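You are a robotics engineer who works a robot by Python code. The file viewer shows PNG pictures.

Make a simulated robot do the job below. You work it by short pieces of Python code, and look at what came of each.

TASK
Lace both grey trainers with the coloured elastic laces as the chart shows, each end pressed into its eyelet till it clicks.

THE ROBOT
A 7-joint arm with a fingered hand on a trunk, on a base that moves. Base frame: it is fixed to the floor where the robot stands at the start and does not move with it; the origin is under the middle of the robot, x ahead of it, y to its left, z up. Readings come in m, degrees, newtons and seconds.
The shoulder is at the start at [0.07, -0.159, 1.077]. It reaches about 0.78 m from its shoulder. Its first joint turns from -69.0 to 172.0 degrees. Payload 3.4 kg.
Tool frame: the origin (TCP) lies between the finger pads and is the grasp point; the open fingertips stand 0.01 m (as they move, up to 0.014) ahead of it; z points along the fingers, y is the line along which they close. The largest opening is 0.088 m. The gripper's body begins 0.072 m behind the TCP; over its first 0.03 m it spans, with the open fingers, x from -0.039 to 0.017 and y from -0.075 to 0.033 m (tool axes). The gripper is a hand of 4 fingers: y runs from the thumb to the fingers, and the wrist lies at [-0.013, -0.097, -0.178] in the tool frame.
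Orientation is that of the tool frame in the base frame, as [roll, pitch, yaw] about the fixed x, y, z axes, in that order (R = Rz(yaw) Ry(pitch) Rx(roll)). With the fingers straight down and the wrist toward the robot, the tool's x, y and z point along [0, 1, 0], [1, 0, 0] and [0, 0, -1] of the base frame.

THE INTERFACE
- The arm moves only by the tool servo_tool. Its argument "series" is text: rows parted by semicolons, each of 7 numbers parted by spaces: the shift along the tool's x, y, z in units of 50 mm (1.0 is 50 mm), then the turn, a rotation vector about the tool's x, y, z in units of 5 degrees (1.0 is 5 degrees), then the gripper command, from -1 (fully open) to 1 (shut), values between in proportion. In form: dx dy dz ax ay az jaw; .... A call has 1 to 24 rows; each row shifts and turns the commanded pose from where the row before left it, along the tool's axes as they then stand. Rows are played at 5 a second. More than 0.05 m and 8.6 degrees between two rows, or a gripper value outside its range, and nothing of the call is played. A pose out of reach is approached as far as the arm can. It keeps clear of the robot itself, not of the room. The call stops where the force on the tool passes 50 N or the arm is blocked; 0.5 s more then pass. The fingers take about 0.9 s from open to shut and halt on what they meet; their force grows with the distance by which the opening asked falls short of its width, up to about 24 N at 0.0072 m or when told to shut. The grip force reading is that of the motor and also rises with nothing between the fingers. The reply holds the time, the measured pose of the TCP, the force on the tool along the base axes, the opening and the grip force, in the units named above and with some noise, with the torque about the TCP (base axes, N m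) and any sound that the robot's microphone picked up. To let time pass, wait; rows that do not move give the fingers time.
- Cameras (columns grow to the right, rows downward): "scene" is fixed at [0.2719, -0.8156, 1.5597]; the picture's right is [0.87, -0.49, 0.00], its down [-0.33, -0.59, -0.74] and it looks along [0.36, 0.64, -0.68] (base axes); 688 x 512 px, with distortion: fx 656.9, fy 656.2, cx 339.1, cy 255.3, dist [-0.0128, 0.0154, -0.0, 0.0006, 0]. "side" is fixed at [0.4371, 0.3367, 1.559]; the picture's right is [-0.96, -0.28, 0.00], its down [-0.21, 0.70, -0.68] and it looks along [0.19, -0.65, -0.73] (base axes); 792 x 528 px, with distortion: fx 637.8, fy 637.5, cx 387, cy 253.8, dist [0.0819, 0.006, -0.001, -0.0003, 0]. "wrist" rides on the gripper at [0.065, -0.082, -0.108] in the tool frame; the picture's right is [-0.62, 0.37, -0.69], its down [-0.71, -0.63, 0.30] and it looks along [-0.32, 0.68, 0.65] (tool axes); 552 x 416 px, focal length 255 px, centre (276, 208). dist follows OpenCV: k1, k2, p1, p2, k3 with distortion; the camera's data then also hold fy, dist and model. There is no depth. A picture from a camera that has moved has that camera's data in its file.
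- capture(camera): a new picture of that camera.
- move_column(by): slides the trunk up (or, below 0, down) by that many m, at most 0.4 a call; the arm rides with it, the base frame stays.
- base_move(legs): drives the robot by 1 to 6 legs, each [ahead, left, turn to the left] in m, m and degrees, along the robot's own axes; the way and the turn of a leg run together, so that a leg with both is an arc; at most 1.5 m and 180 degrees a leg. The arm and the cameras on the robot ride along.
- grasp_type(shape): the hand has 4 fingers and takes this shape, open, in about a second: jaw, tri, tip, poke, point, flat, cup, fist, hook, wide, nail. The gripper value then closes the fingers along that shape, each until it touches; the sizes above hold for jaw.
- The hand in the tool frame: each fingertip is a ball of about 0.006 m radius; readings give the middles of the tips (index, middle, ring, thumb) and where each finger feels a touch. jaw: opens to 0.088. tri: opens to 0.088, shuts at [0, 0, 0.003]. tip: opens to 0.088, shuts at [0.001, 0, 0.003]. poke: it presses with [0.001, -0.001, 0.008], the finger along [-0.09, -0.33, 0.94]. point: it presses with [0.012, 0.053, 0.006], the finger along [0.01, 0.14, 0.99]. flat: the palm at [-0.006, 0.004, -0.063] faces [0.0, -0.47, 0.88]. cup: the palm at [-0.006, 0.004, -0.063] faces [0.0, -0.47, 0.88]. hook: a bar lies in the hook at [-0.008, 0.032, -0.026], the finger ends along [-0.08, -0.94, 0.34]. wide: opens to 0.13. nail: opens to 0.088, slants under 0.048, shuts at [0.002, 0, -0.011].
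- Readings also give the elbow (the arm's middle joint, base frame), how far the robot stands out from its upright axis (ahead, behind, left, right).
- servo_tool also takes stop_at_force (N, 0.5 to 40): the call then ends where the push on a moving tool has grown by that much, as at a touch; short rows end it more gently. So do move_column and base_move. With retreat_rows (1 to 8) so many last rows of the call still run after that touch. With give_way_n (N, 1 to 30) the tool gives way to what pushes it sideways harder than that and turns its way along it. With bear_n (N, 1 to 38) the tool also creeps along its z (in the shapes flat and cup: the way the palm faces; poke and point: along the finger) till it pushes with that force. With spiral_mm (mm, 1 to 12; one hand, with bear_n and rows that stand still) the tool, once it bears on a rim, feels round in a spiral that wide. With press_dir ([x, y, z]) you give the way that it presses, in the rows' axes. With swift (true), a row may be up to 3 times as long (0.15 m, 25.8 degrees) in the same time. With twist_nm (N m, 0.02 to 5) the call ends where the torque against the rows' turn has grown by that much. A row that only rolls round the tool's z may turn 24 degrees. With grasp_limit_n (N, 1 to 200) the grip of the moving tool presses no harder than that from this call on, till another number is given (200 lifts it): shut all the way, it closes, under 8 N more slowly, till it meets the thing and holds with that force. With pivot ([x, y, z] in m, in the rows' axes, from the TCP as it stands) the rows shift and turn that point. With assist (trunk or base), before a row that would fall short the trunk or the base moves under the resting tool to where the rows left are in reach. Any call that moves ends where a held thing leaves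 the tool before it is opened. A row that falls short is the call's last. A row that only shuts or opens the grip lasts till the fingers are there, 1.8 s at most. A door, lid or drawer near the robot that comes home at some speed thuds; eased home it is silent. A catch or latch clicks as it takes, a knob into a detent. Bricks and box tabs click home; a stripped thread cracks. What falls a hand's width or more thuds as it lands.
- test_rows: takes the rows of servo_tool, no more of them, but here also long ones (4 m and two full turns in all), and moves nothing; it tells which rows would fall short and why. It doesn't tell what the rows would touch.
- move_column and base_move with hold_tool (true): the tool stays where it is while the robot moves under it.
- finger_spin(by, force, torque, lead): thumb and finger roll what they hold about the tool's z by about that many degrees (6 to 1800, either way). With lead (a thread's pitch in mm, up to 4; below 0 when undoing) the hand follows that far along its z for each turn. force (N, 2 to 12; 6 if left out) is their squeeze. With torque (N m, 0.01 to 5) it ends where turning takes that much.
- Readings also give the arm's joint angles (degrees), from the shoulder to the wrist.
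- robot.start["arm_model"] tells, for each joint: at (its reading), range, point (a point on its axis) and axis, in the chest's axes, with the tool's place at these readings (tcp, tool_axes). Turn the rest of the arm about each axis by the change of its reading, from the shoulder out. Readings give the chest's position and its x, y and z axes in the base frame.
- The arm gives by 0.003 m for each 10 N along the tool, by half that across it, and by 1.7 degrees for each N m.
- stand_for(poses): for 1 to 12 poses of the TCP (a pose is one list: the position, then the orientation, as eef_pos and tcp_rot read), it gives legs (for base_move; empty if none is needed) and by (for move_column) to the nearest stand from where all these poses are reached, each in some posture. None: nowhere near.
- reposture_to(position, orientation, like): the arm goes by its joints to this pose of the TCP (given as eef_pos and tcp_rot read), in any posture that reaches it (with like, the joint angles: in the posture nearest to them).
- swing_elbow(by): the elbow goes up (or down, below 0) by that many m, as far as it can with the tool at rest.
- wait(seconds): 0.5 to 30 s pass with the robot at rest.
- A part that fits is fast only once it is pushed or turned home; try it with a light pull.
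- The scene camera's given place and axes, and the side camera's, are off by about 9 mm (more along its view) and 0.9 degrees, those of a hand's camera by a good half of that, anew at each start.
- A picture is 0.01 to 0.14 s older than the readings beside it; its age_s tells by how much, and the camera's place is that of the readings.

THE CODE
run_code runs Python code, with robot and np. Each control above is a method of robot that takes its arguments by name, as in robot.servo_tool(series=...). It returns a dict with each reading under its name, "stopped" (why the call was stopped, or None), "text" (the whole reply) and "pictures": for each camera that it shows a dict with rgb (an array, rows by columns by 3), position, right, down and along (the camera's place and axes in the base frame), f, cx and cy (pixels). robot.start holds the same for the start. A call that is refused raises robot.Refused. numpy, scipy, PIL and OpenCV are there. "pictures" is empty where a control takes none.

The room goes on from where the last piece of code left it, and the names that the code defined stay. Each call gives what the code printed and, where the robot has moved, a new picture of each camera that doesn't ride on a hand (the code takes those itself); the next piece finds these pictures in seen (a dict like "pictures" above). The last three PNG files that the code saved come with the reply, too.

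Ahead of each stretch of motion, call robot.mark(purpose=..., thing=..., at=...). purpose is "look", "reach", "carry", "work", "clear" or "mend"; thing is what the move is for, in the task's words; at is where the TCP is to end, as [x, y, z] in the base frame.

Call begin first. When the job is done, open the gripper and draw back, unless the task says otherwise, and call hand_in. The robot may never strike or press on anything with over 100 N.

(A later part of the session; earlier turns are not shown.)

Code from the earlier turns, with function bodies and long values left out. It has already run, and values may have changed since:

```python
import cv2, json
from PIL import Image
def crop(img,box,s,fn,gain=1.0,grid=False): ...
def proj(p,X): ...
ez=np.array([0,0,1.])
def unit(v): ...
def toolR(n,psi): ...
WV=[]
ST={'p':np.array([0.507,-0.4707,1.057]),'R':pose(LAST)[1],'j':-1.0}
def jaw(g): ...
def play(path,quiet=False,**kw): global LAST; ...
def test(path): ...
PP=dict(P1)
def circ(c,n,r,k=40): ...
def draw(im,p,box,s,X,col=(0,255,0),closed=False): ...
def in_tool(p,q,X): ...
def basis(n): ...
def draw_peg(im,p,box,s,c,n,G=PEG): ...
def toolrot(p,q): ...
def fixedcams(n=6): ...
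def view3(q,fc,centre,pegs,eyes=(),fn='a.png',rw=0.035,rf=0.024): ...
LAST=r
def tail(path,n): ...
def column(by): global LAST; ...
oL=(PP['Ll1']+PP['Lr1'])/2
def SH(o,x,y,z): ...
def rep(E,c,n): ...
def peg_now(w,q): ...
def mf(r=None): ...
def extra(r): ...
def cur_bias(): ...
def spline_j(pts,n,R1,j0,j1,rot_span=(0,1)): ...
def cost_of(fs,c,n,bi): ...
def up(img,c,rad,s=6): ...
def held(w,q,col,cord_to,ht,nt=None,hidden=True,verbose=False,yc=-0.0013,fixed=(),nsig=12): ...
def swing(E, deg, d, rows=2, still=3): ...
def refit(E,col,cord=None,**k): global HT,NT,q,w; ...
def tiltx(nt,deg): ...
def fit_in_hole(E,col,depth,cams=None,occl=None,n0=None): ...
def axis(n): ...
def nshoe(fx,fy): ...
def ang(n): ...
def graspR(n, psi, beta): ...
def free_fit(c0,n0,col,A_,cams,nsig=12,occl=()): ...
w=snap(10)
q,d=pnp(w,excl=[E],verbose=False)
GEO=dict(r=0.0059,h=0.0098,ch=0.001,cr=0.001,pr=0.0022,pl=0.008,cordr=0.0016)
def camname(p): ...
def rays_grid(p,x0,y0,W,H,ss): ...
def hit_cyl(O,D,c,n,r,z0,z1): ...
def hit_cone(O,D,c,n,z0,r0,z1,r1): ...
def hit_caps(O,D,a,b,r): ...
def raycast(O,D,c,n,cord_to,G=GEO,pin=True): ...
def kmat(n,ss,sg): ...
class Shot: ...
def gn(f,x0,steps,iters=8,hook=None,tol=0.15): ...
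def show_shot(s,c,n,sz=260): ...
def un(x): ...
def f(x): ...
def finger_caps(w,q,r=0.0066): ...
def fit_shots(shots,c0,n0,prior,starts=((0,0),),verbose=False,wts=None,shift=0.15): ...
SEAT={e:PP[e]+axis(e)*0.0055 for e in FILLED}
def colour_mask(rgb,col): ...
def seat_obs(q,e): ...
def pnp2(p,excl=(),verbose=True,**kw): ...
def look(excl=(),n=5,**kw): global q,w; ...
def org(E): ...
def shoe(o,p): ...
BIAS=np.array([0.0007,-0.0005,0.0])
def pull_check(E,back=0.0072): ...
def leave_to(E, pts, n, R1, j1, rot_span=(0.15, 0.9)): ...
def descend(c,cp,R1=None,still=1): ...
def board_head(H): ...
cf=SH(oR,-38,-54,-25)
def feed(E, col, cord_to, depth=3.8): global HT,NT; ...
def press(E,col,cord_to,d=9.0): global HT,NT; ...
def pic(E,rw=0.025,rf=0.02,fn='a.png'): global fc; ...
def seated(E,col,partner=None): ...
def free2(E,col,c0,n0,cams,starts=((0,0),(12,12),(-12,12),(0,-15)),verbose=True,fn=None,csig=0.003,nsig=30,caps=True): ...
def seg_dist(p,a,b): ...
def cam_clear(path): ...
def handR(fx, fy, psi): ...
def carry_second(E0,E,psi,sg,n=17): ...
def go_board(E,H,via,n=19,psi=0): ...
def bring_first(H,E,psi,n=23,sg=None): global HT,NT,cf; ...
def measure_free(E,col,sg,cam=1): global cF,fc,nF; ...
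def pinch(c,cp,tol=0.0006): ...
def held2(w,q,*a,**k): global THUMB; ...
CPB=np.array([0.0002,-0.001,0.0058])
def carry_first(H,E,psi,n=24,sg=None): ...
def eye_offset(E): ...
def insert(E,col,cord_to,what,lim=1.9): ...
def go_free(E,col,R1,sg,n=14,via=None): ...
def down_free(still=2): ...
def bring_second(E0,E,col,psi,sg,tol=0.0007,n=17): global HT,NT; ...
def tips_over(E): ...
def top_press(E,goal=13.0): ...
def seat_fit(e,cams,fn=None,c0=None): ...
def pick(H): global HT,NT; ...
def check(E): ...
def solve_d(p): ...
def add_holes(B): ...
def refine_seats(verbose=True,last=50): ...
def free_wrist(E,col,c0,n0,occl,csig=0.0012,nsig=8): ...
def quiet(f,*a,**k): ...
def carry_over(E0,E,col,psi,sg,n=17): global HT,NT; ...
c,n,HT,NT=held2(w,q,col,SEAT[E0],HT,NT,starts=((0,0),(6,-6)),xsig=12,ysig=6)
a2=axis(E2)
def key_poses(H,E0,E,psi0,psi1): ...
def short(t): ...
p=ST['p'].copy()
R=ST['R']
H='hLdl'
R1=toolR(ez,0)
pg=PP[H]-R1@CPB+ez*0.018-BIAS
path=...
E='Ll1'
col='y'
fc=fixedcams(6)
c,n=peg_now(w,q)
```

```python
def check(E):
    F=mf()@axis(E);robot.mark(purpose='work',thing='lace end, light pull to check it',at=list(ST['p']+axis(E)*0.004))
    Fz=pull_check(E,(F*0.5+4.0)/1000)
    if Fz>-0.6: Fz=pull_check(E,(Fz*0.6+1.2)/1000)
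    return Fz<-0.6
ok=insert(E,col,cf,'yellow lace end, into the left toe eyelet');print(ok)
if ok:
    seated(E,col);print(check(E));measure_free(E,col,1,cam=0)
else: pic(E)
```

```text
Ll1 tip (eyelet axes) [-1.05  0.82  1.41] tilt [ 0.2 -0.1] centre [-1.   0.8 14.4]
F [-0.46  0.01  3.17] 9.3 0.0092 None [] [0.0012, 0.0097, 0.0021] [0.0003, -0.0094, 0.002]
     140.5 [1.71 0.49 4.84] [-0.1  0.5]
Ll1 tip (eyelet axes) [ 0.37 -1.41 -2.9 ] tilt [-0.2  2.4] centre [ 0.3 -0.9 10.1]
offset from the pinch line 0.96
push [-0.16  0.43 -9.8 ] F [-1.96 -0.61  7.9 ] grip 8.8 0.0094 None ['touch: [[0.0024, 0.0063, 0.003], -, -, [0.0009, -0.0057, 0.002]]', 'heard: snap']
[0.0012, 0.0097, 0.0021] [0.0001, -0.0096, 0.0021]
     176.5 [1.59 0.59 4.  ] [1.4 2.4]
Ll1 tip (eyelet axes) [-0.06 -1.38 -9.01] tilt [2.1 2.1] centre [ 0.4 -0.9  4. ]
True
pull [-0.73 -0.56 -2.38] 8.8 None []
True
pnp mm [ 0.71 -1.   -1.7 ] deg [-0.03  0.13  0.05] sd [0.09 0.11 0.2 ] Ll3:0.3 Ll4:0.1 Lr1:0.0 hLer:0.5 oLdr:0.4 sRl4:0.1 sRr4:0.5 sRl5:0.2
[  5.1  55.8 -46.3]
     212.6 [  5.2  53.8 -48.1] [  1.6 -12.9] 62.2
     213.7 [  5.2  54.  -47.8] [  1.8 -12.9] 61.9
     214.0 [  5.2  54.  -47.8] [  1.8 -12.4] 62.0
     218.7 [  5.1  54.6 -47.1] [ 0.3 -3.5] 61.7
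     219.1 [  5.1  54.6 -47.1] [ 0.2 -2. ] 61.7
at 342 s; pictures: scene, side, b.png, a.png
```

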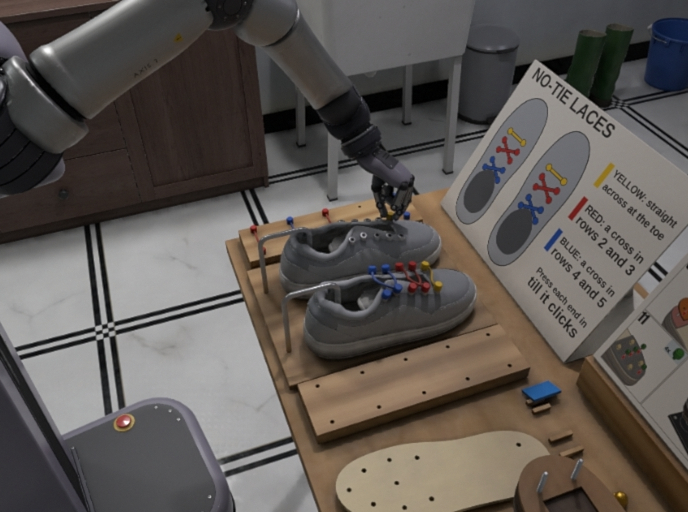

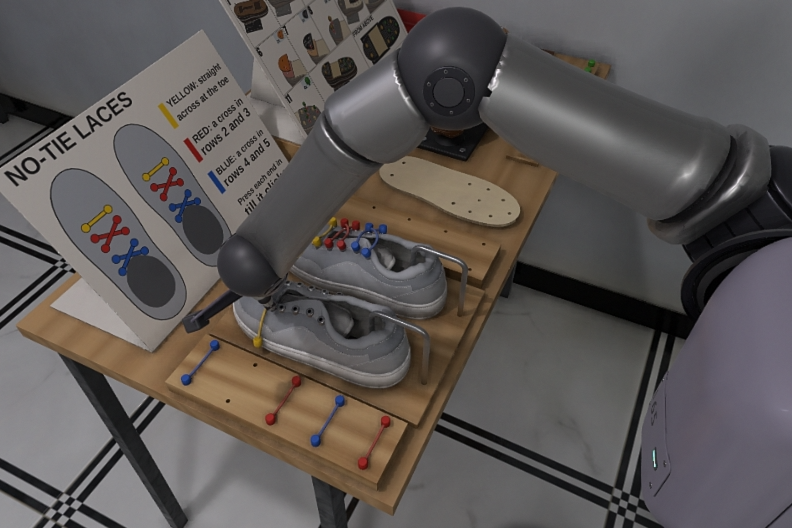

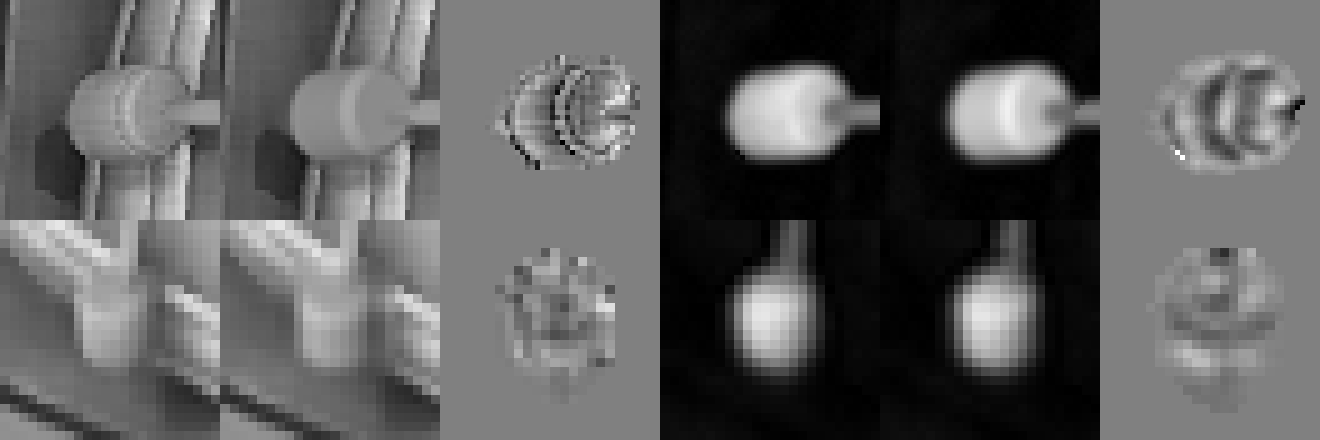

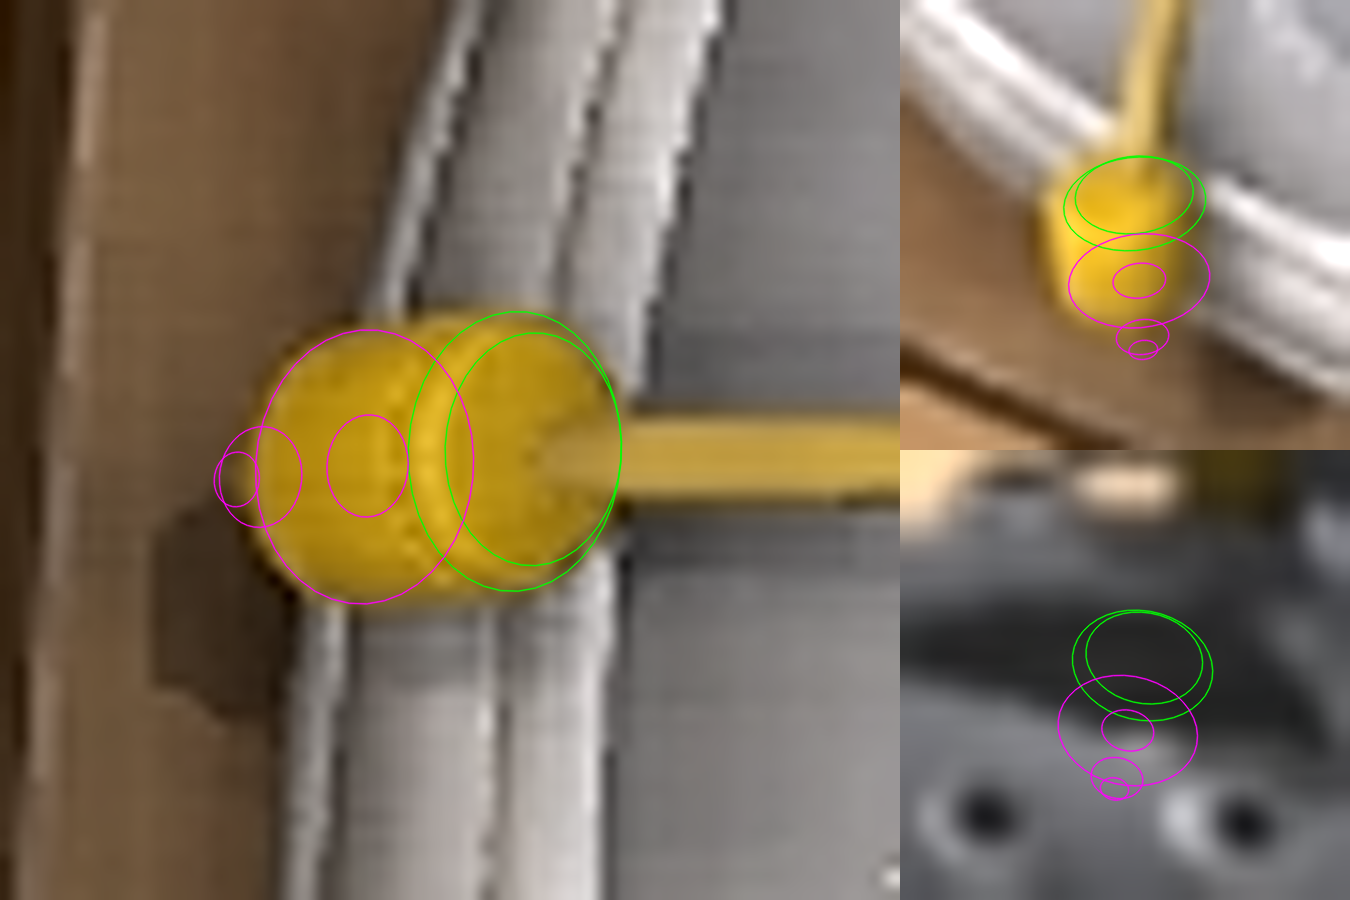

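```python
cF=SH(oL,5.2,54.9,-46.9);nF=nshoe(1,-5);GH=0.0027
if go_free(E,col,handR(-1,20,-7),1):
    fc=fixedcams(8)
    cF,nF=free2(E,col,cF,nF,[q],starts=((0,0),(0,8),(0,-8)),csig=0.0012,nsig=12,fn='b.png')
    view3(q,fc,cF,[(cF,nF)],fn='a.png',rw=0.03,rf=0.02)
```

```text
peg in tool [-24.5   5.1 -64.9]
every row is in reach camera 159
clock=347.1 pos=[0.7538, -0.0987, 0.854] rot=[176.3, 19.8, 71.5] force=[0.6, 0.3, 0.1] gap=0.0214 force=0.0 joint angles=[113.0, -10.9, 5.3, 86.1, 82.4, 34.5, -67.8] | stopped: None | joints allow a turn about the tool's z of: [80.0, -120.0]
pnp mm [ 0.1  -0.8   0.34] deg [ 0.02 -0.33 -0.21] sd [0.07 0.07 0.15] Ll2:0.2 Ll3:0.1 hLer:0.1 oLdl:0.1 oLdr:0.2 sRl1:0.1 sRl2:0.1
     194.5 [  7.1  53.3 -46.7] [-0.3 -7.9] 60.8
     195.8 [  7.1  53.4 -46.6] [-0.1 -8. ] 60.8
     196.9 [  7.5  52.7 -47.2] [-1.1 -7.5] 61.0
at 347 s; pictures: scene, side, b.png, a.png
```

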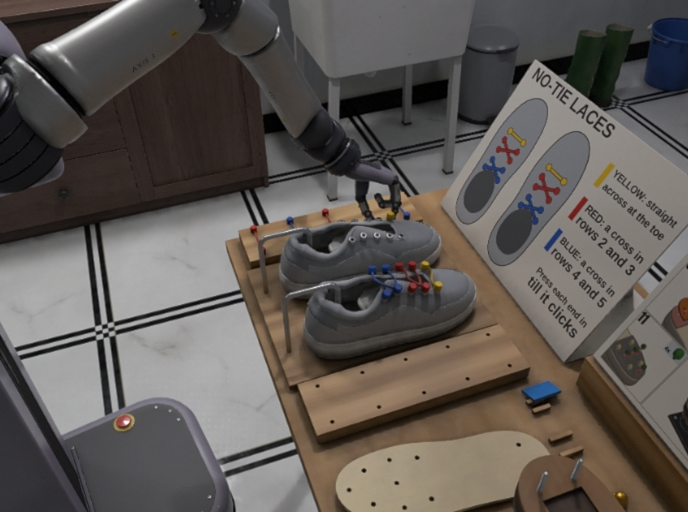

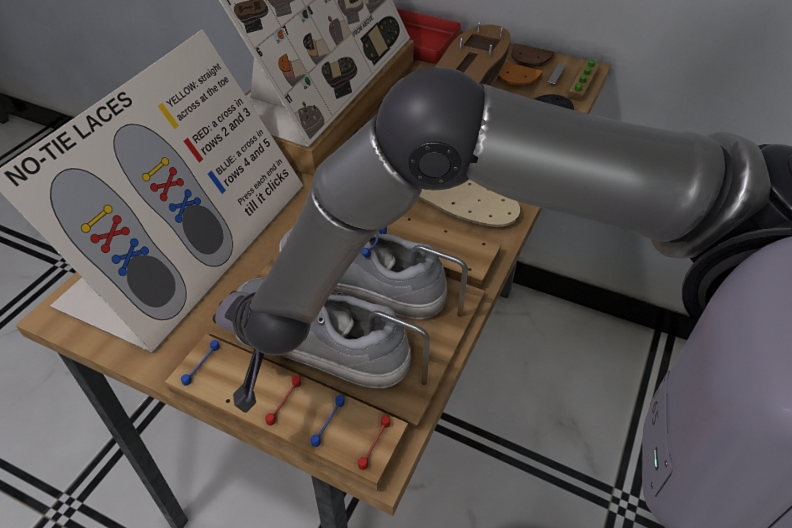

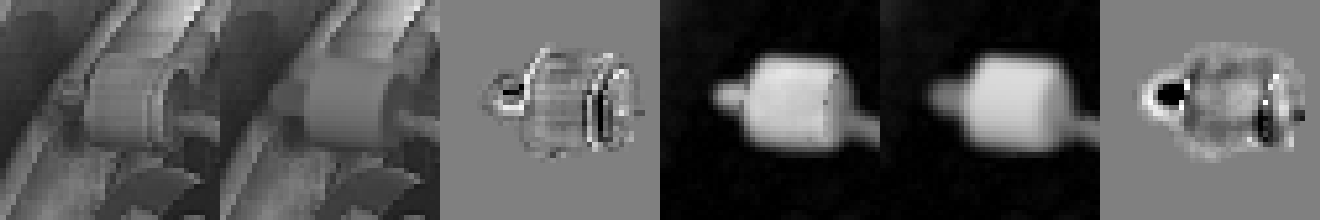

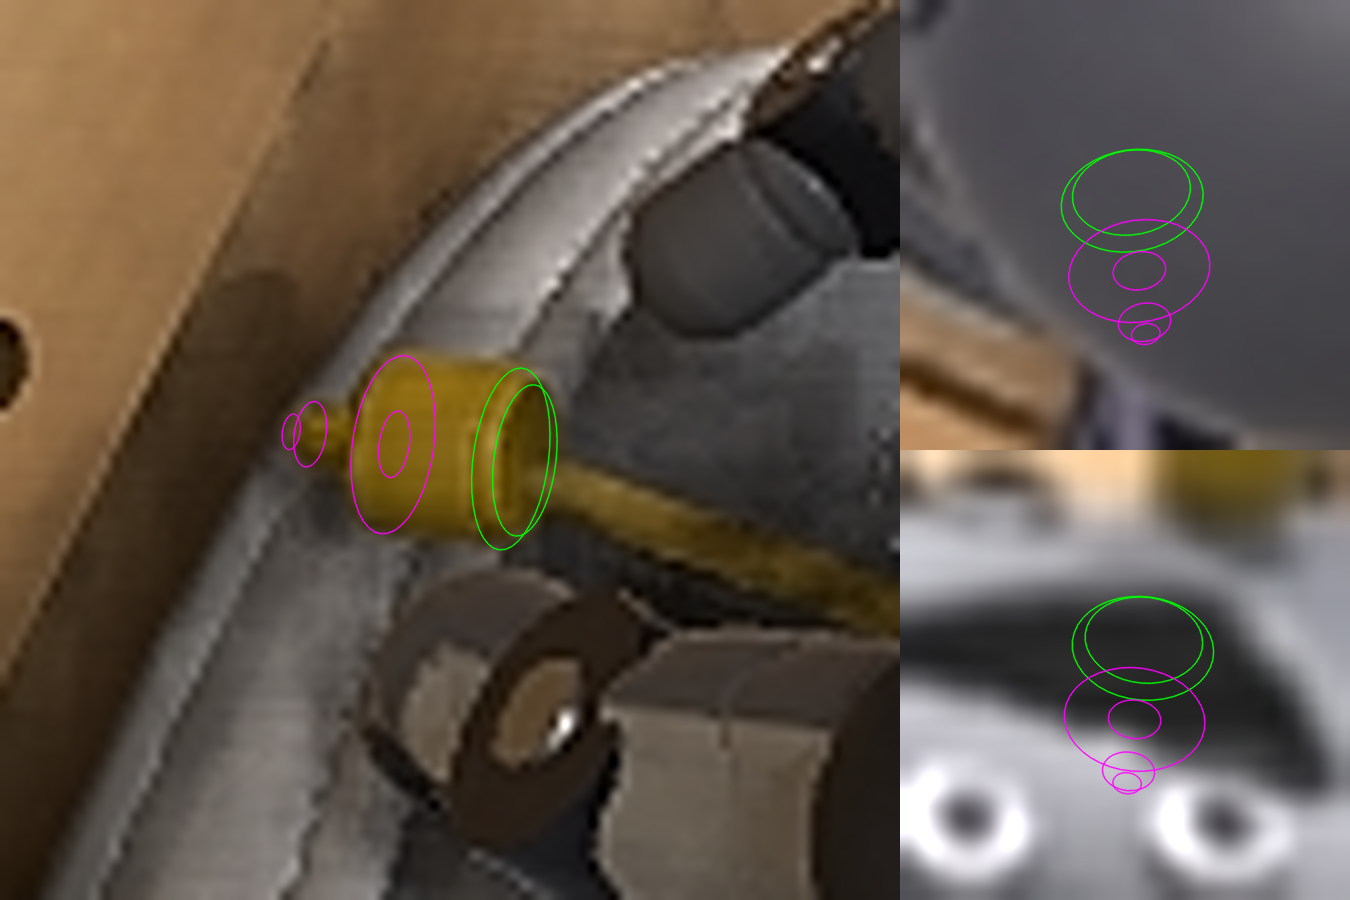

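```python
qp,_=solve_d(WV[-2]);A=SEAT[E]
shots=[Shot(q,cF,nF,col,A,wood=True,caps=finger_caps(w,q)),Shot(qp,cF,nF,col,A,wood=True)]
a_,b_,_=basis(nF);c0,n0=cF.copy(),nF.copy()
un=lambda x:(c0+x[:3]/1000,unit(n0+np.radians(x[3])*a_+np.radians(x[4])*b_),dict(GEO,pl=x[5]/1000,pr=x[6]/1000))
f=lambda x,**k:np.concatenate([s.res(*un(x),**k) for s in shots])
x=[0,0,0,0,0,7,2.0]
for k_ in range(2):
    x,cost,Cv=gn(f,x,[.1,.1,.1,1,1,.15,.08],hook=lambda x:f(x,rew=True));[s.prep(*un(x)) for s in shots]
c,n,G_=un(x);print(shoe(oL,c),ang(n),np.linalg.norm(c-A),x[5:])
Image.fromarray(crop(w['rgb'],(236,250,276,280),24,None,1.6)).save('a.png')
```

```text
[  5.3  55.8 -44.7] [  0.6 -12.1] 0.06031667670065308 [6.5758 1.623 ]
at 347 s; pictures: a.png
```

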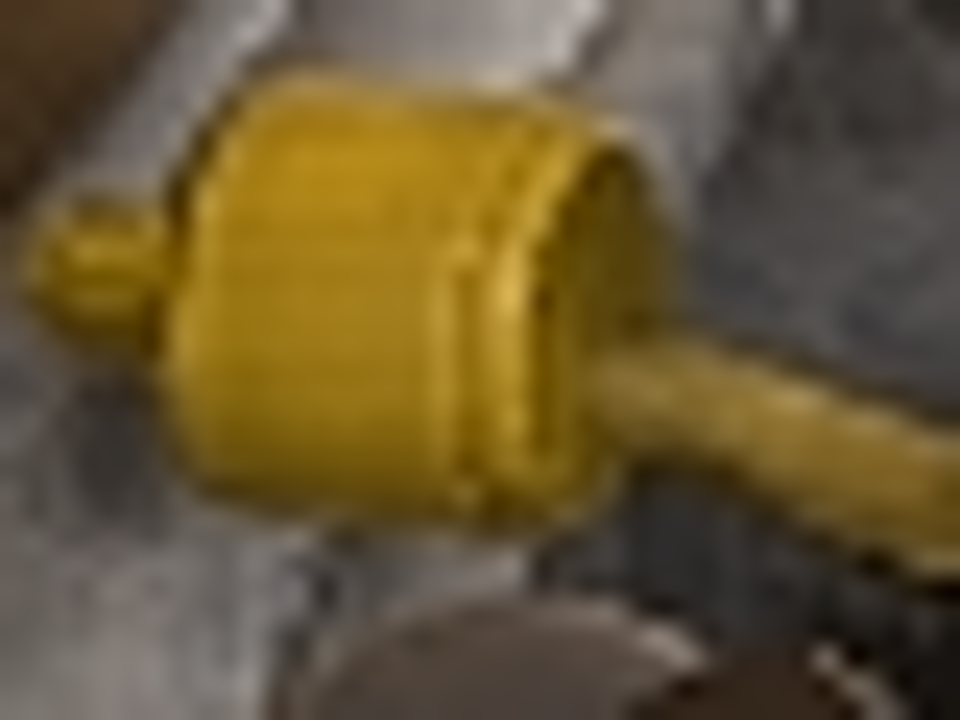

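```python
GEO.update(pl=0.0067,pr=0.0018)
def free_two(E,col,c0,n0,cams,starts=((0,0),),fn='b.png'):
    A=SEAT[E];shots=[Shot(p_,c0,n0,col,A,wood=col!='b',caps=finger_caps(w,q) if p_ is q else ()) for p_ in cams]
    c,n,res,of=fit_shots(shots,c0,n0,lambda c_,n_:[(np.linalg.norm(c_-A)-0.0613)/0.0006,*((c_-c0)/0.003),*(np.degrees(n_-n0)/20)],starts)
    for r_ in res: print('    ',round(r_[0],1),shoe(org(E),r_[1]),ang(r_[2]),round(np.linalg.norm(r_[1]-A)*1000,1))
    Image.fromarray(np.vstack([show_shot(s,c+o_,n,220) for s,o_ in zip(shots,of)])).save(fn);return c,n
cF,nF=free_two(E,col,c,n,[q,qp])
down_free();print(LAST.get('touch'))
c,n=free_two(E,col,cF,nF,[q,qp]);print(np.round(in_tool(w,q,c+GH*n)*1000,2))
fc=fixedcams(8);view3(q,fc,cF,[(c,n)],fn='a.png',rw=0.04,rf=0.04)
```

```text
408.0 [  5.3  55.8 -44.7] [  0.6 -12.1] 60.3
to go (tool) [-0.8  2.2 12. ]
[0.14 0.08 0.02] None [0.0004, 0.017, 0.0038] [0.0002, -0.0178, 0.0022]
pnp mm [ 0.15 -0.87 -0.56] deg [ 0.05 -0.25 -0.1 ] sd [0.07 0.08 0.15] Ll3:0.2 hLer:0.1 oLdl:0.1 oLdr:0.3 sRl1:0.1 sRr1:0.1
contact point in tool [ 0.44 -2.02  3.78]
None
     425.6 [  5.3  55.9 -44.6] [ -0.2 -10. ] 60.3
[ 0.55 -2.1   3.67]
at 348 s; pictures: scene, side, b.png, a.png
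```

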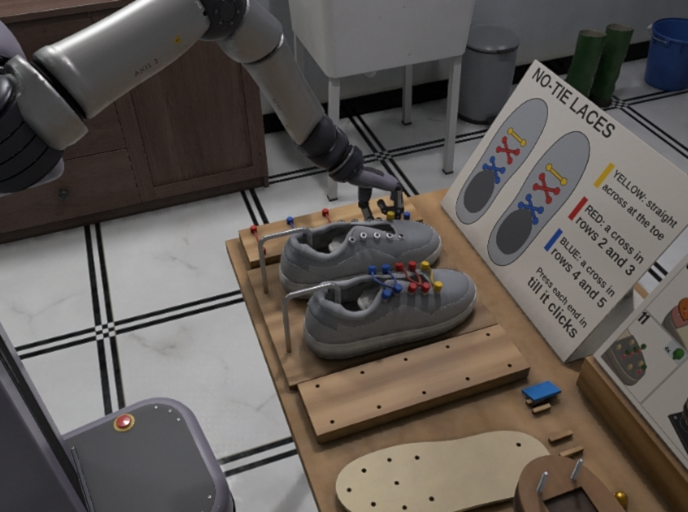

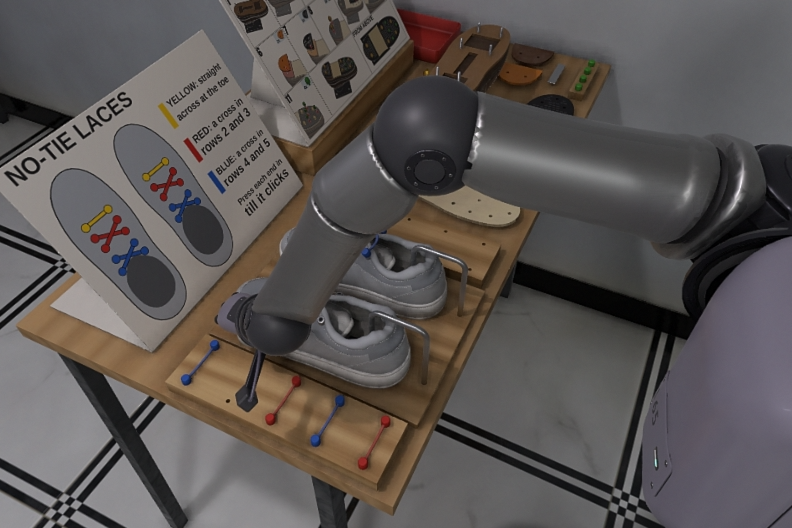

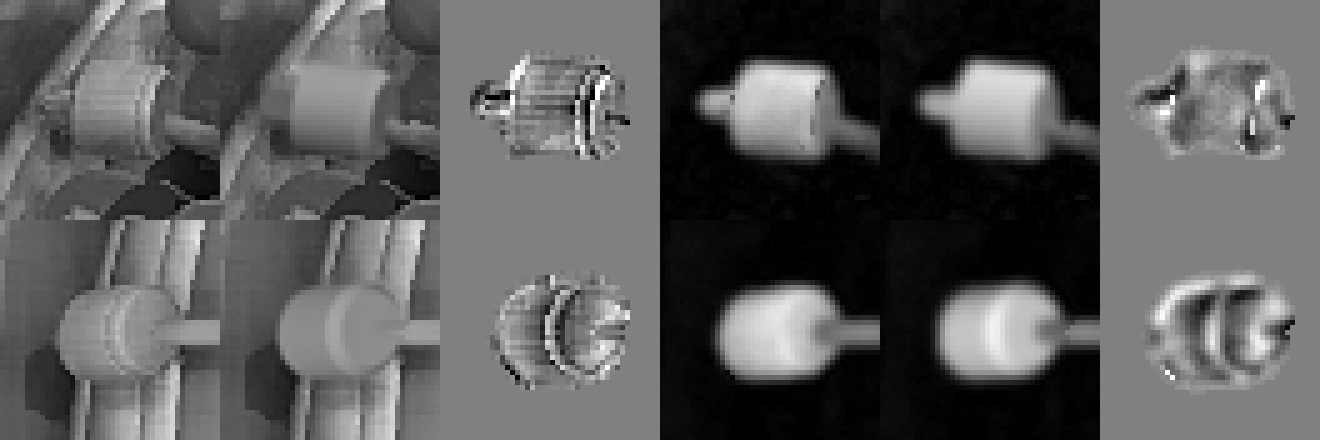

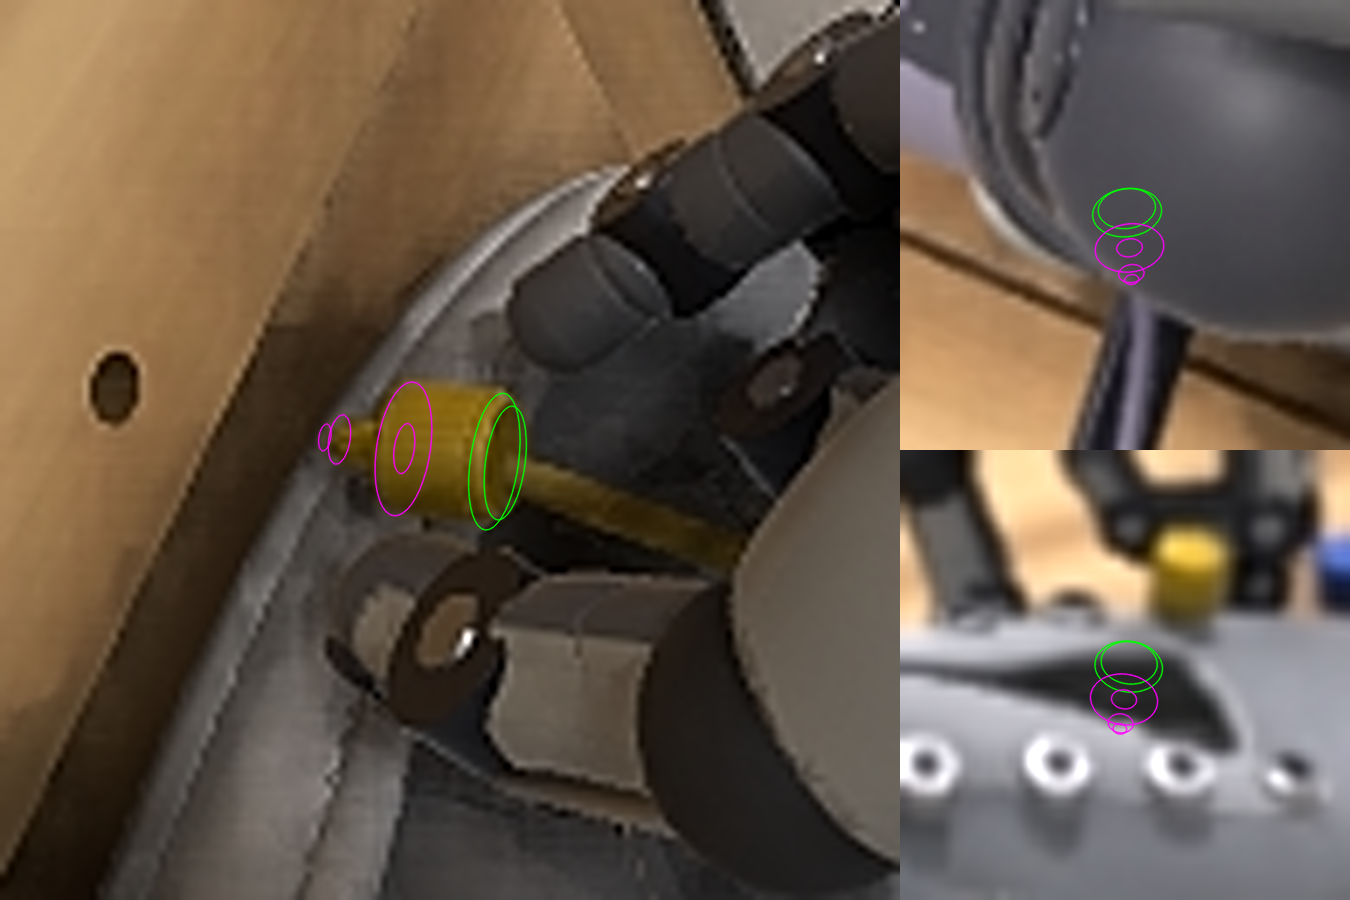

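```python
cF,nF=c,n;CPW=np.array([0.0005,-0.001,0.0026])
def bring_second(E0,E,col,psi,sg,tol=0.0007,n=17):
    global HT,NT
    r=pinch(cF+GH*nF,CPW,tol=tol);tc=r.get('touch')
    if not(tc and tc[0] and tc[3] and tc[0][1]-tc[3][1]>0.009): print('NOT HELD');return False
    ft=np.array(r['fingertips']);NT=toolrot(w,q).T@nF;NT[1]*=.7;NT=unit(NT);HT=np.array([0.0009,(ft[0][1]+ft[3][1])/2+.0003,0.0022])-GH*NT
    if sg>0: look(verbose=False);c,n_,HT,NT=held2(w,q,col,SEAT[E0],HT,NT,starts=((0,0),),xsig=8,ysig=6)
    return carry_over(E0,E,col,psi,sg,n)
E0,E='Ll1','Lr1'
ok=bring_second(E0,E,col,45,1)
```

```text
centring by [ 0.  -0.   1.1]
pinch 0.0064 3.5 None [] [0.0013, 0.0078, 0.0041] [0.0008, -0.0119, 0.0021] [[0.0025, 0.0049, 0.005], None, None, [0.0013, -0.0087, 0.0048]]
     154.3 [ 2.23 -2.55  6.74] [-24.8  13.8]
cord [61, 58, 54, 48, 42, 36, 31, 30, 29, 28, 30, 36, 42, 46, 48, 48, 49, 49] camera 73
every row is in reach
clock=353.8 pos=[0.7409, -0.1838, 0.9076] rot=[170.9, 13.5, 123.5] force=[-0.3, -0.1, 0.3] gap=0.0074 force=4.1 joint angles=[123.7, 46.0, 17.0, 100.4, -15.6, 7.9, -64.7] | stopped: None | touch: [[0.0015, 0.0048, 0.0039], -, -, [0.0011, -0.0068, 0.0029]] / joints allow a turn about the tool's z of: [340.0, -160.0]
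[] [0.0008, 0.0072, 0.0025] [0.0016, -0.0123, 0.0018]
pnp mm [-0.43  0.62  0.68] deg [ 0.12 -0.02 -0.05] sd [0.05 0.11 0.25] Ll2:0.4 Ll3:0.5 Ll4:0.2 Lr2:0.1 Lr3:0.1 Lr4:0.1 Lr5:0.1 hLel:0.1 hLer:0.3 oLdl:0.5 sLl1:0.3
     226.0 [ 2.19 -2.76  6.13] [-23.4   9.8]
     229.6 [ 2.1  -2.68  6.3 ] [-23.5   8.1]
     229.9 [ 2.19 -2.76  6.14] [-23.4   9.9]
Lr1 tip (eyelet axes) [ 0.   -0.07  6.78] tilt [-4.1 -1.8] centre [-0.9 -0.5 19.7]
at 354 s; pictures: scene, side, b.png, a.png
```

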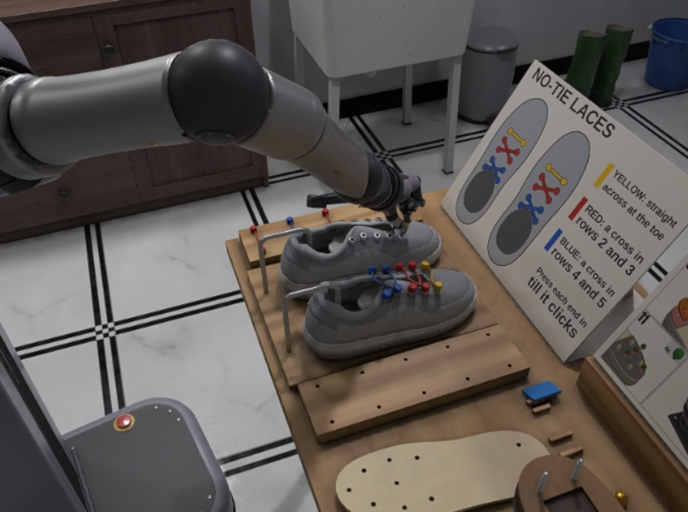

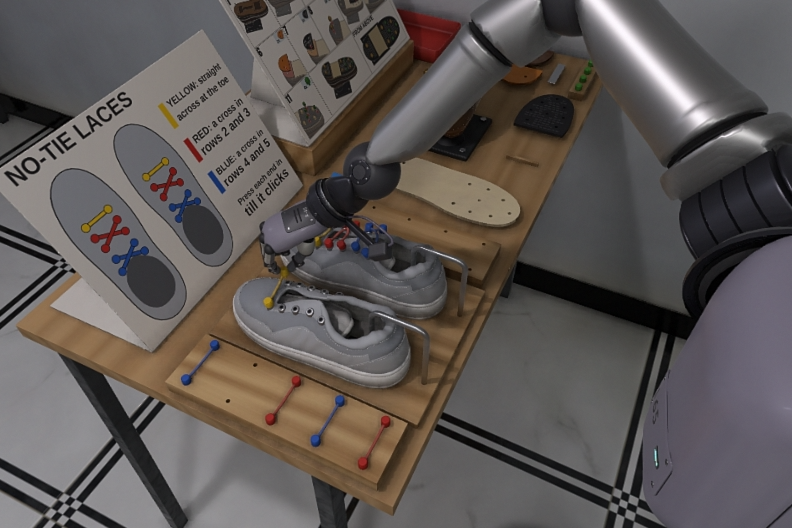

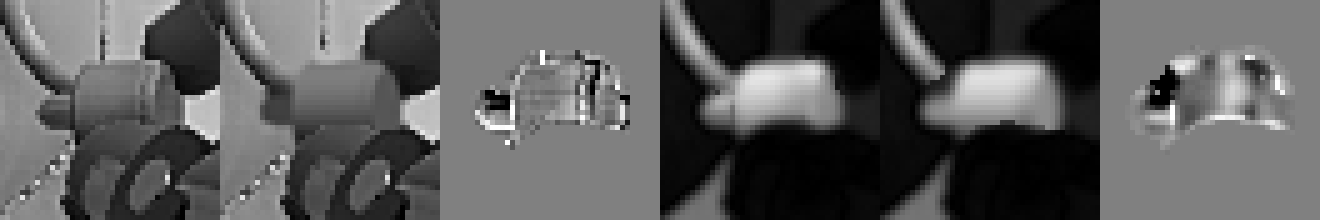

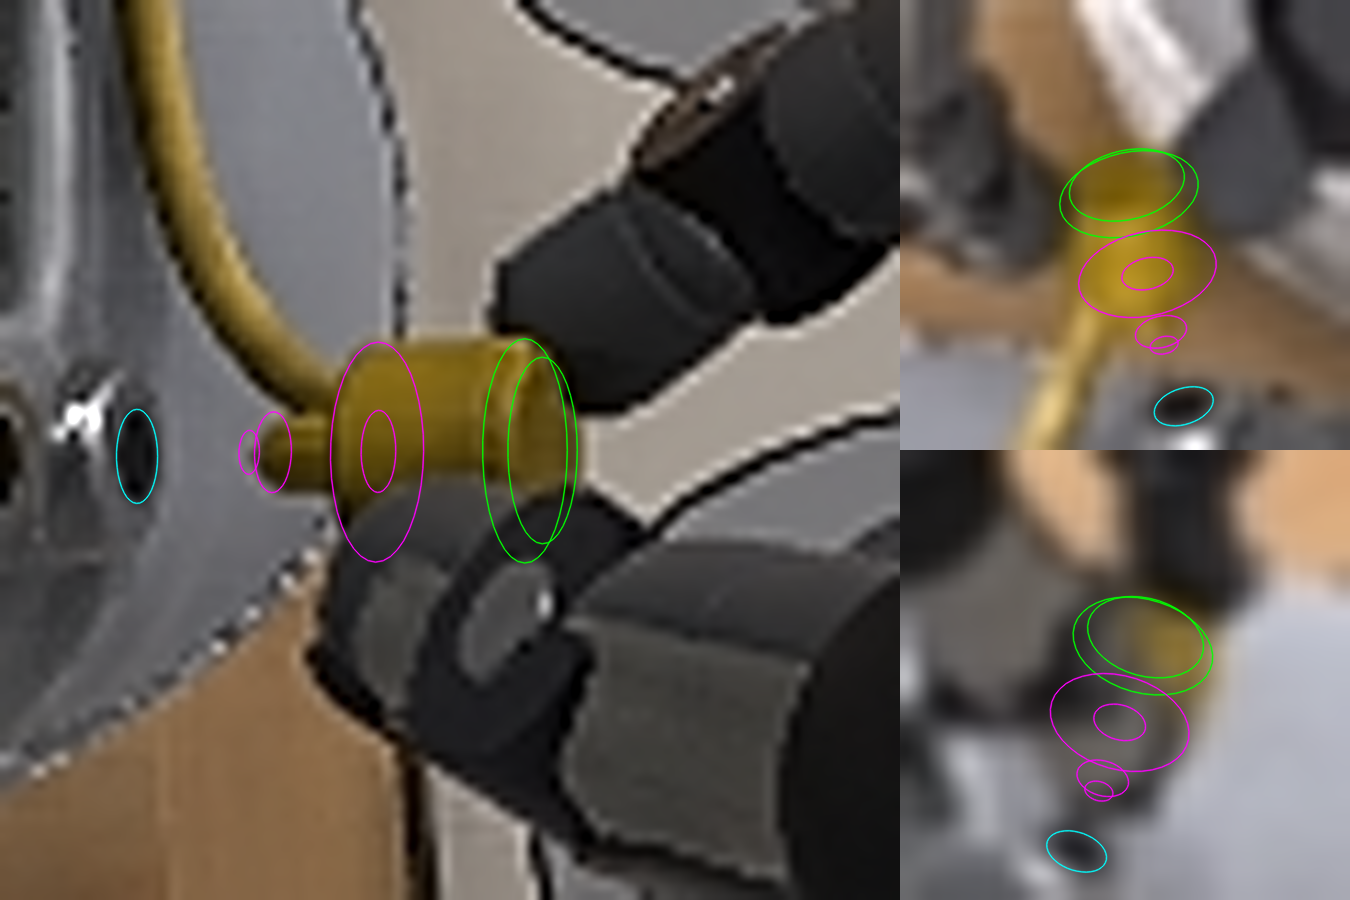

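```python
fc=fixedcams(14)
c,n,ht,nt=held2(w,q,col,SEAT[E0],HT,unit(np.array([-.46,.12,-.88])),fixed=fc,fn='b.png',ysig=8,xsig=8,starts=((0,0),(5,5),(-5,-5)));rep(E,c,n)
uv=proj(fc[0],c)[0];box=(int(uv[0])-14,int(uv[1])-10,int(uv[0])+14,int(uv[1])+18);im=crop(fc[0]['rgb'],box,24,None,1.7);b_=im.copy();draw_peg(b_,fc[0],box,24,c,n);draw(b_,fc[0],box,24,circ(PP[E],axis(E),.0026),(0,255,255))
Image.fromarray(np.hstack([im,b_])).save('a.png')
```

```text
245.0 [ 2.17 -2.75  6.19] [-23.6   9.9]
     252.6 [ 2.06 -2.58  6.44] [-23.2   6.9]
     252.8 [ 2.08 -2.63  6.38] [-22.9   7.4]
Lr1 tip (eyelet axes) [-0.   -0.06  6.74] tilt [-3.9 -1.9] centre [-0.9 -0.5 19.7]
at 354 s; pictures: b.png, a.png
```

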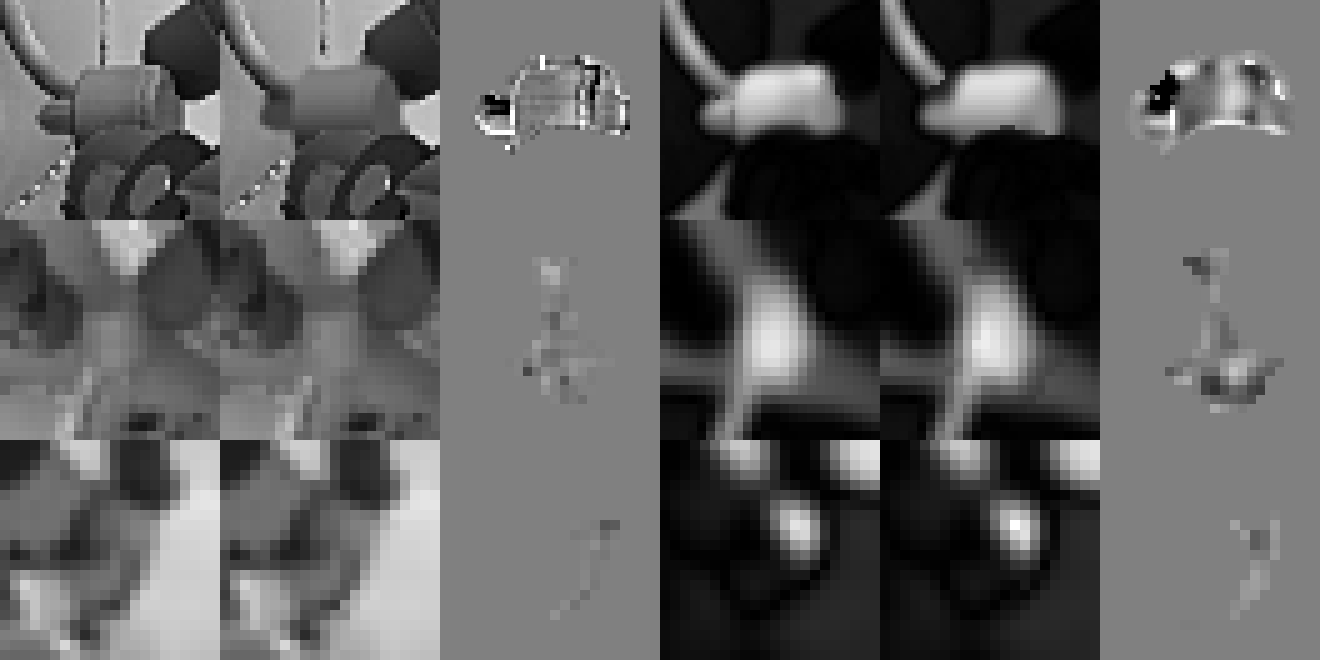

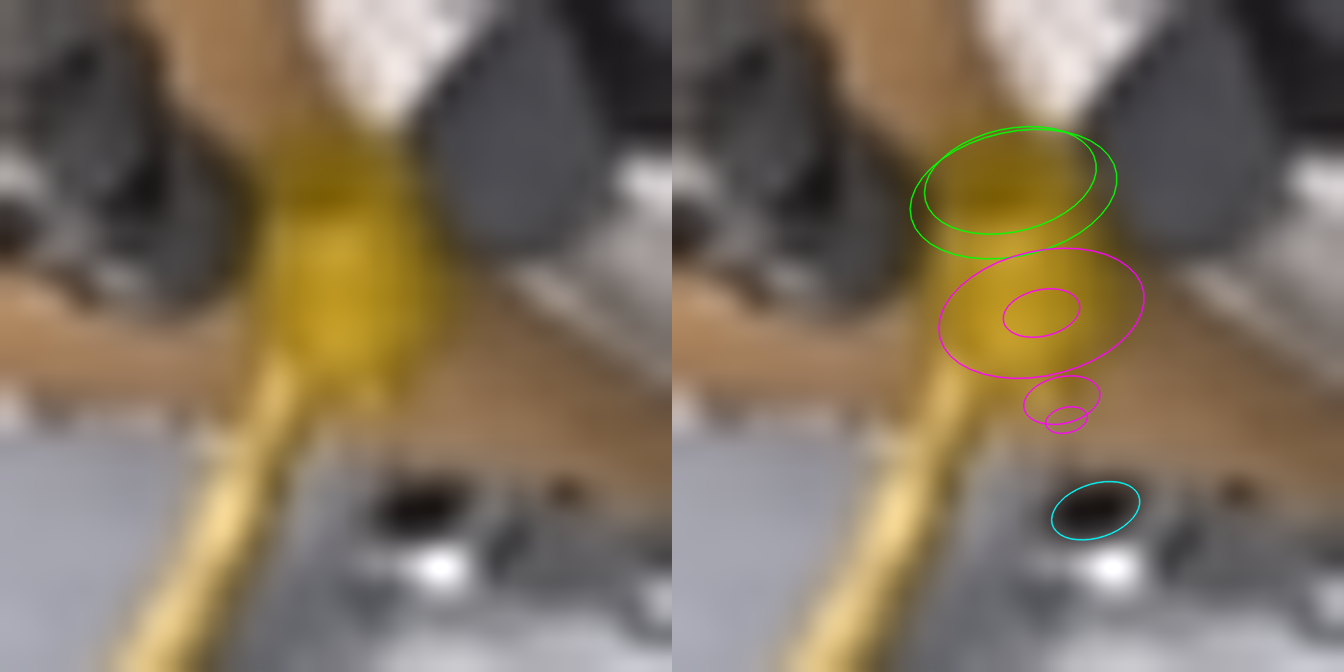

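```python
def ntool(tx,ty): 
    sx,sy=np.sin(np.radians([tx,ty]));return np.array([sx,sy,-np.sqrt(1-sx*sx-sy*sy)])
HT=np.array([.0021,-.0026,.0063]);NT=ntool(-22.3,7.2);rep(E,*peg_now(w,q))
ok=insert(E,col,SEAT[E0],'free end of the yellow lace, into the right toe eyelet');print(ok);pic(E)
```

```text
Lr1 tip (eyelet axes) [0.85 0.2  6.78] tilt [-6.7 -2.8] centre [-0.7 -0.4 19.7]
Lr1 tip (eyelet axes) [-0.33 -0.04  1.78] tilt [0.3 0.1] centre [-0.3 -0.  14.8]
F [0.16 0.12 3.35] 8.7 0.0072 None [] [0.0008, 0.0072, 0.0025] [0.0005, -0.0115, 0.0022]
     203.7 [ 1.15 -2.26  6.28] [-26.3  11.3]
Lr1 tip (eyelet axes) [ 0.03  0.48 -2.64] tilt [6.  0.2] centre [ 1.4  0.5 10.3]
offset from the pinch line -1.33
push [-0.7  -0.26 -9.8 ] F [0.69 0.22 7.47] grip 8.7 0.0073 None ['touch: [[-0.0003, 0.0051, 0.0029], -, -, [0.0008, -0.0071, 0.0028]]', 'heard: snap']
[0.0009, 0.0075, 0.0041] [-0.001, -0.0119, 0.0023]
     169.7 [ 0.46 -1.82  4.4 ] [-22.3   9.7]
Lr1 tip (eyelet axes) [-0.52 -0.24 -7.72] tilt [1.4 1.8] centre [-0.2  0.2  5.3]
True
at 358 s; pictures: scene, side, a.png
```

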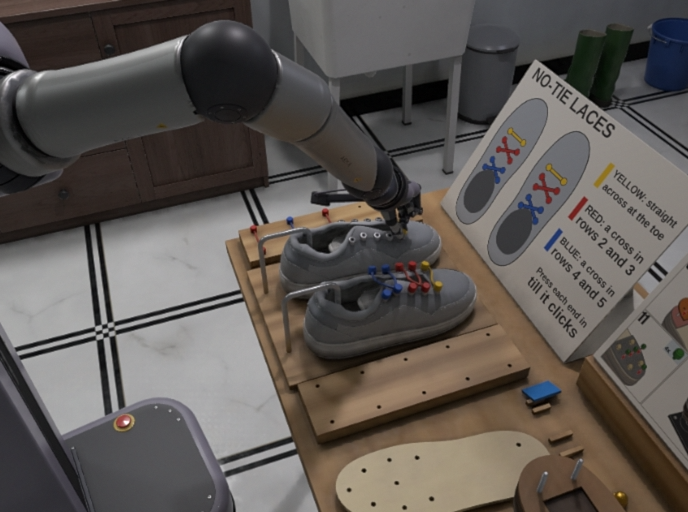

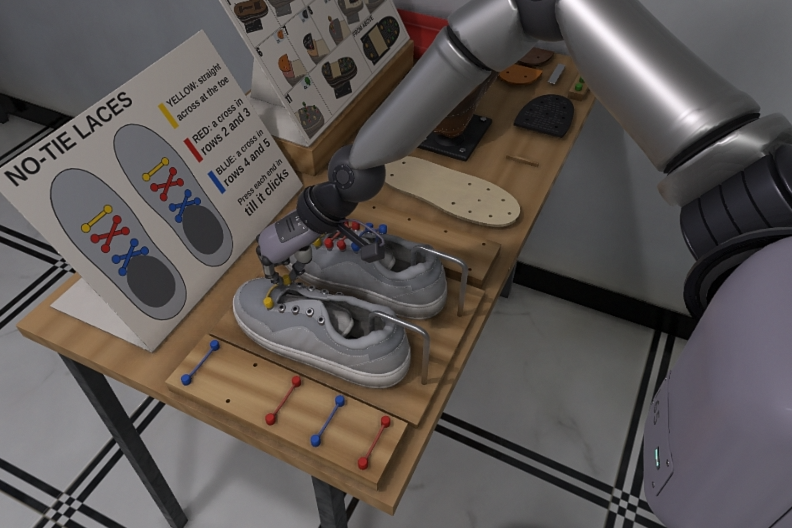

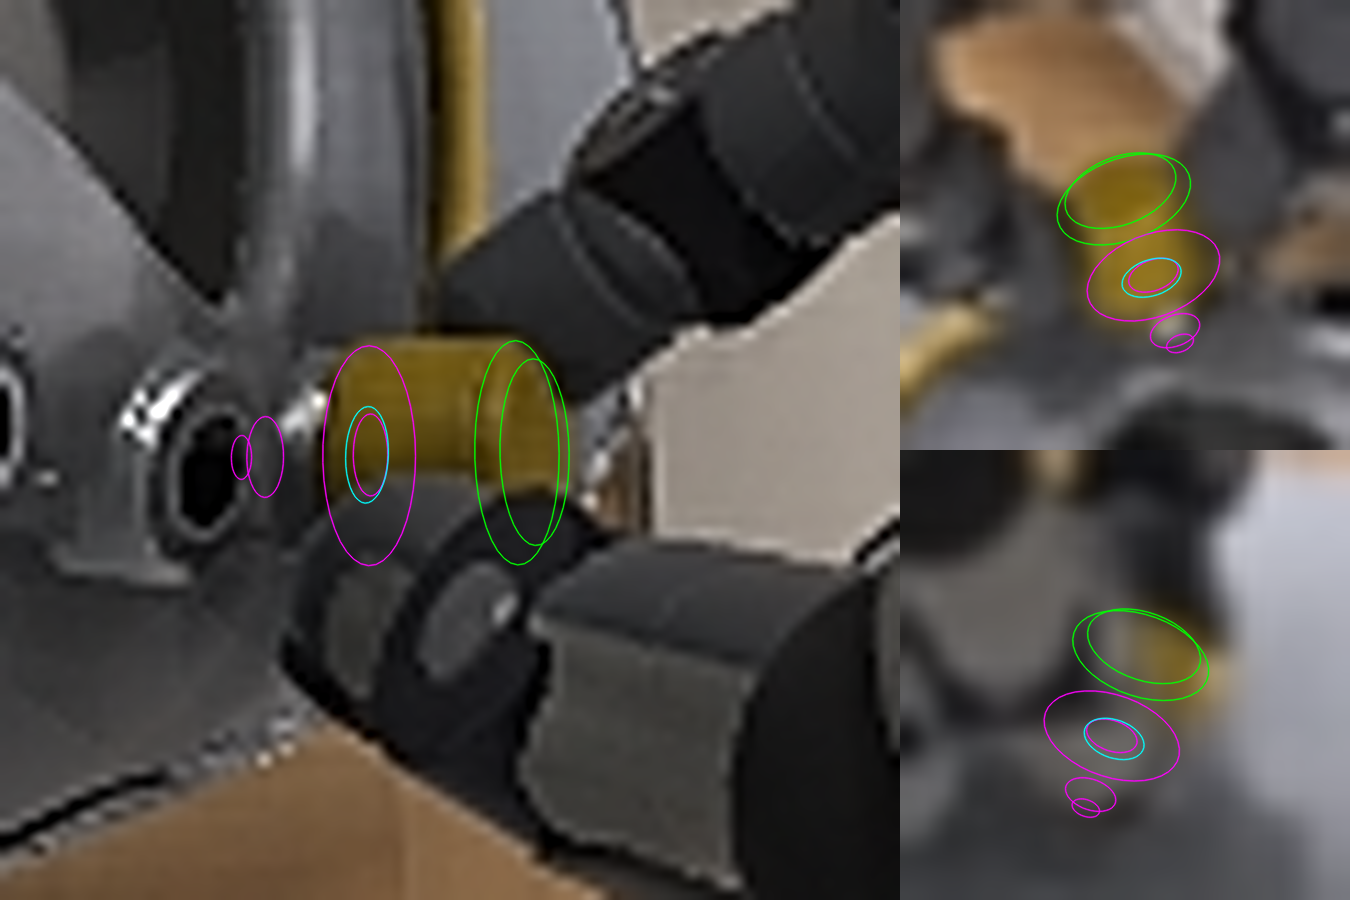

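```python
def pinch(c,cp,tol=0.0006):
    e=in_tool(w,q,c)-cp;e[1]*=abs(e[1])>0.002;e[2]*=abs(e[2])>0.0009;e[0]*=abs(e[0])>tol
    p=ST['p']+ST['R']@e;R=ST['R'];print('centring by',np.round(e*1000,1))
    r=play(([(p,R,ST['j'])] if np.any(e) else [])+[(p,R,1.0)]*3,quiet=True,grasp_limit_n=9)
    print('pinch',r['finger_gap'],r['finger_force'],r['stopped'],extra(r),r['fingertips'][0],r['fingertips'][3],r.get('touch'));return r
seated(E,col,E0)
if check(E):
    H='hLcl'
    if go_board(E,H,[SH(oL,-12,15,50),SH(oL,-42,90,38),SH(oL,-67,135,-3)],n=18):
        r=pick(H);fc=fixedcams(6);c,n=peg_now(w,q);view3(q,fc,c,[(c,n)],fn='a.png',rw=0.025,rf=0.02)
```

```text
pull [ 0.45  1.59 -1.34] 3.8 None []
every row is in reach camera 76
clock=364.9 pos=[0.6932, -0.0071, 0.8494] rot=[-180.0, 0.2, 79.6] force=[0.3, 0.0, 0.3] gap=0.0214 force=0.0 joint angles=[119.8, -9.7, 12.9, 104.3, 46.9, 28.3, -26.7] | stopped: None | joints allow a turn about the tool's z of: [180.0, -200.0]
pnp mm [ 0.06 -0.36  0.94] deg [ 0.06 -0.22  0.07] sd [0.11 0.14 0.32] Ll5:0.1 hLbl:0.3 hLcl:0.1 hLel:0.3 oLdl:0.2
hLcl shift [ 0.34 -0.41] in tool [ 0.94  0.19 22.43]
to go (tool) [ 0.7  1.2 16.9]
[ 0.3 -0.2  0.3] None
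pnp mm [-1.06 -0.07  1.94] deg [-0.02 -0.13  0.  ] sd [0.11 0.12 0.44] hLbl:0.1 hLcl:0.4 hLel:0.2 oLdl:0.0
hLcl shift [ 0.43 -0.49] in tool [ 0.43 -1.06  8.53]
centring by [ 0.  -0.   2.7]
pinch 0.0057 8.9 None [] [0.0007, 0.0079, 0.0041] [-0.0008, -0.011, 0.0024] [[0.0017, 0.0062, 0.005], None, None, [-0.0014, -0.0074, 0.0025]]
pnp mm [-0.41 -0.43  1.93] deg [-0.01 -0.07  0.03] sd [0.11 0.12 0.49] hLbl:0.0 hLel:0.1 oLdl:0.1
     116.9 [-1.71 -1.22  5.91] [ 1.  -2.7]
at 368 s; pictures: scene, side, a.png
```

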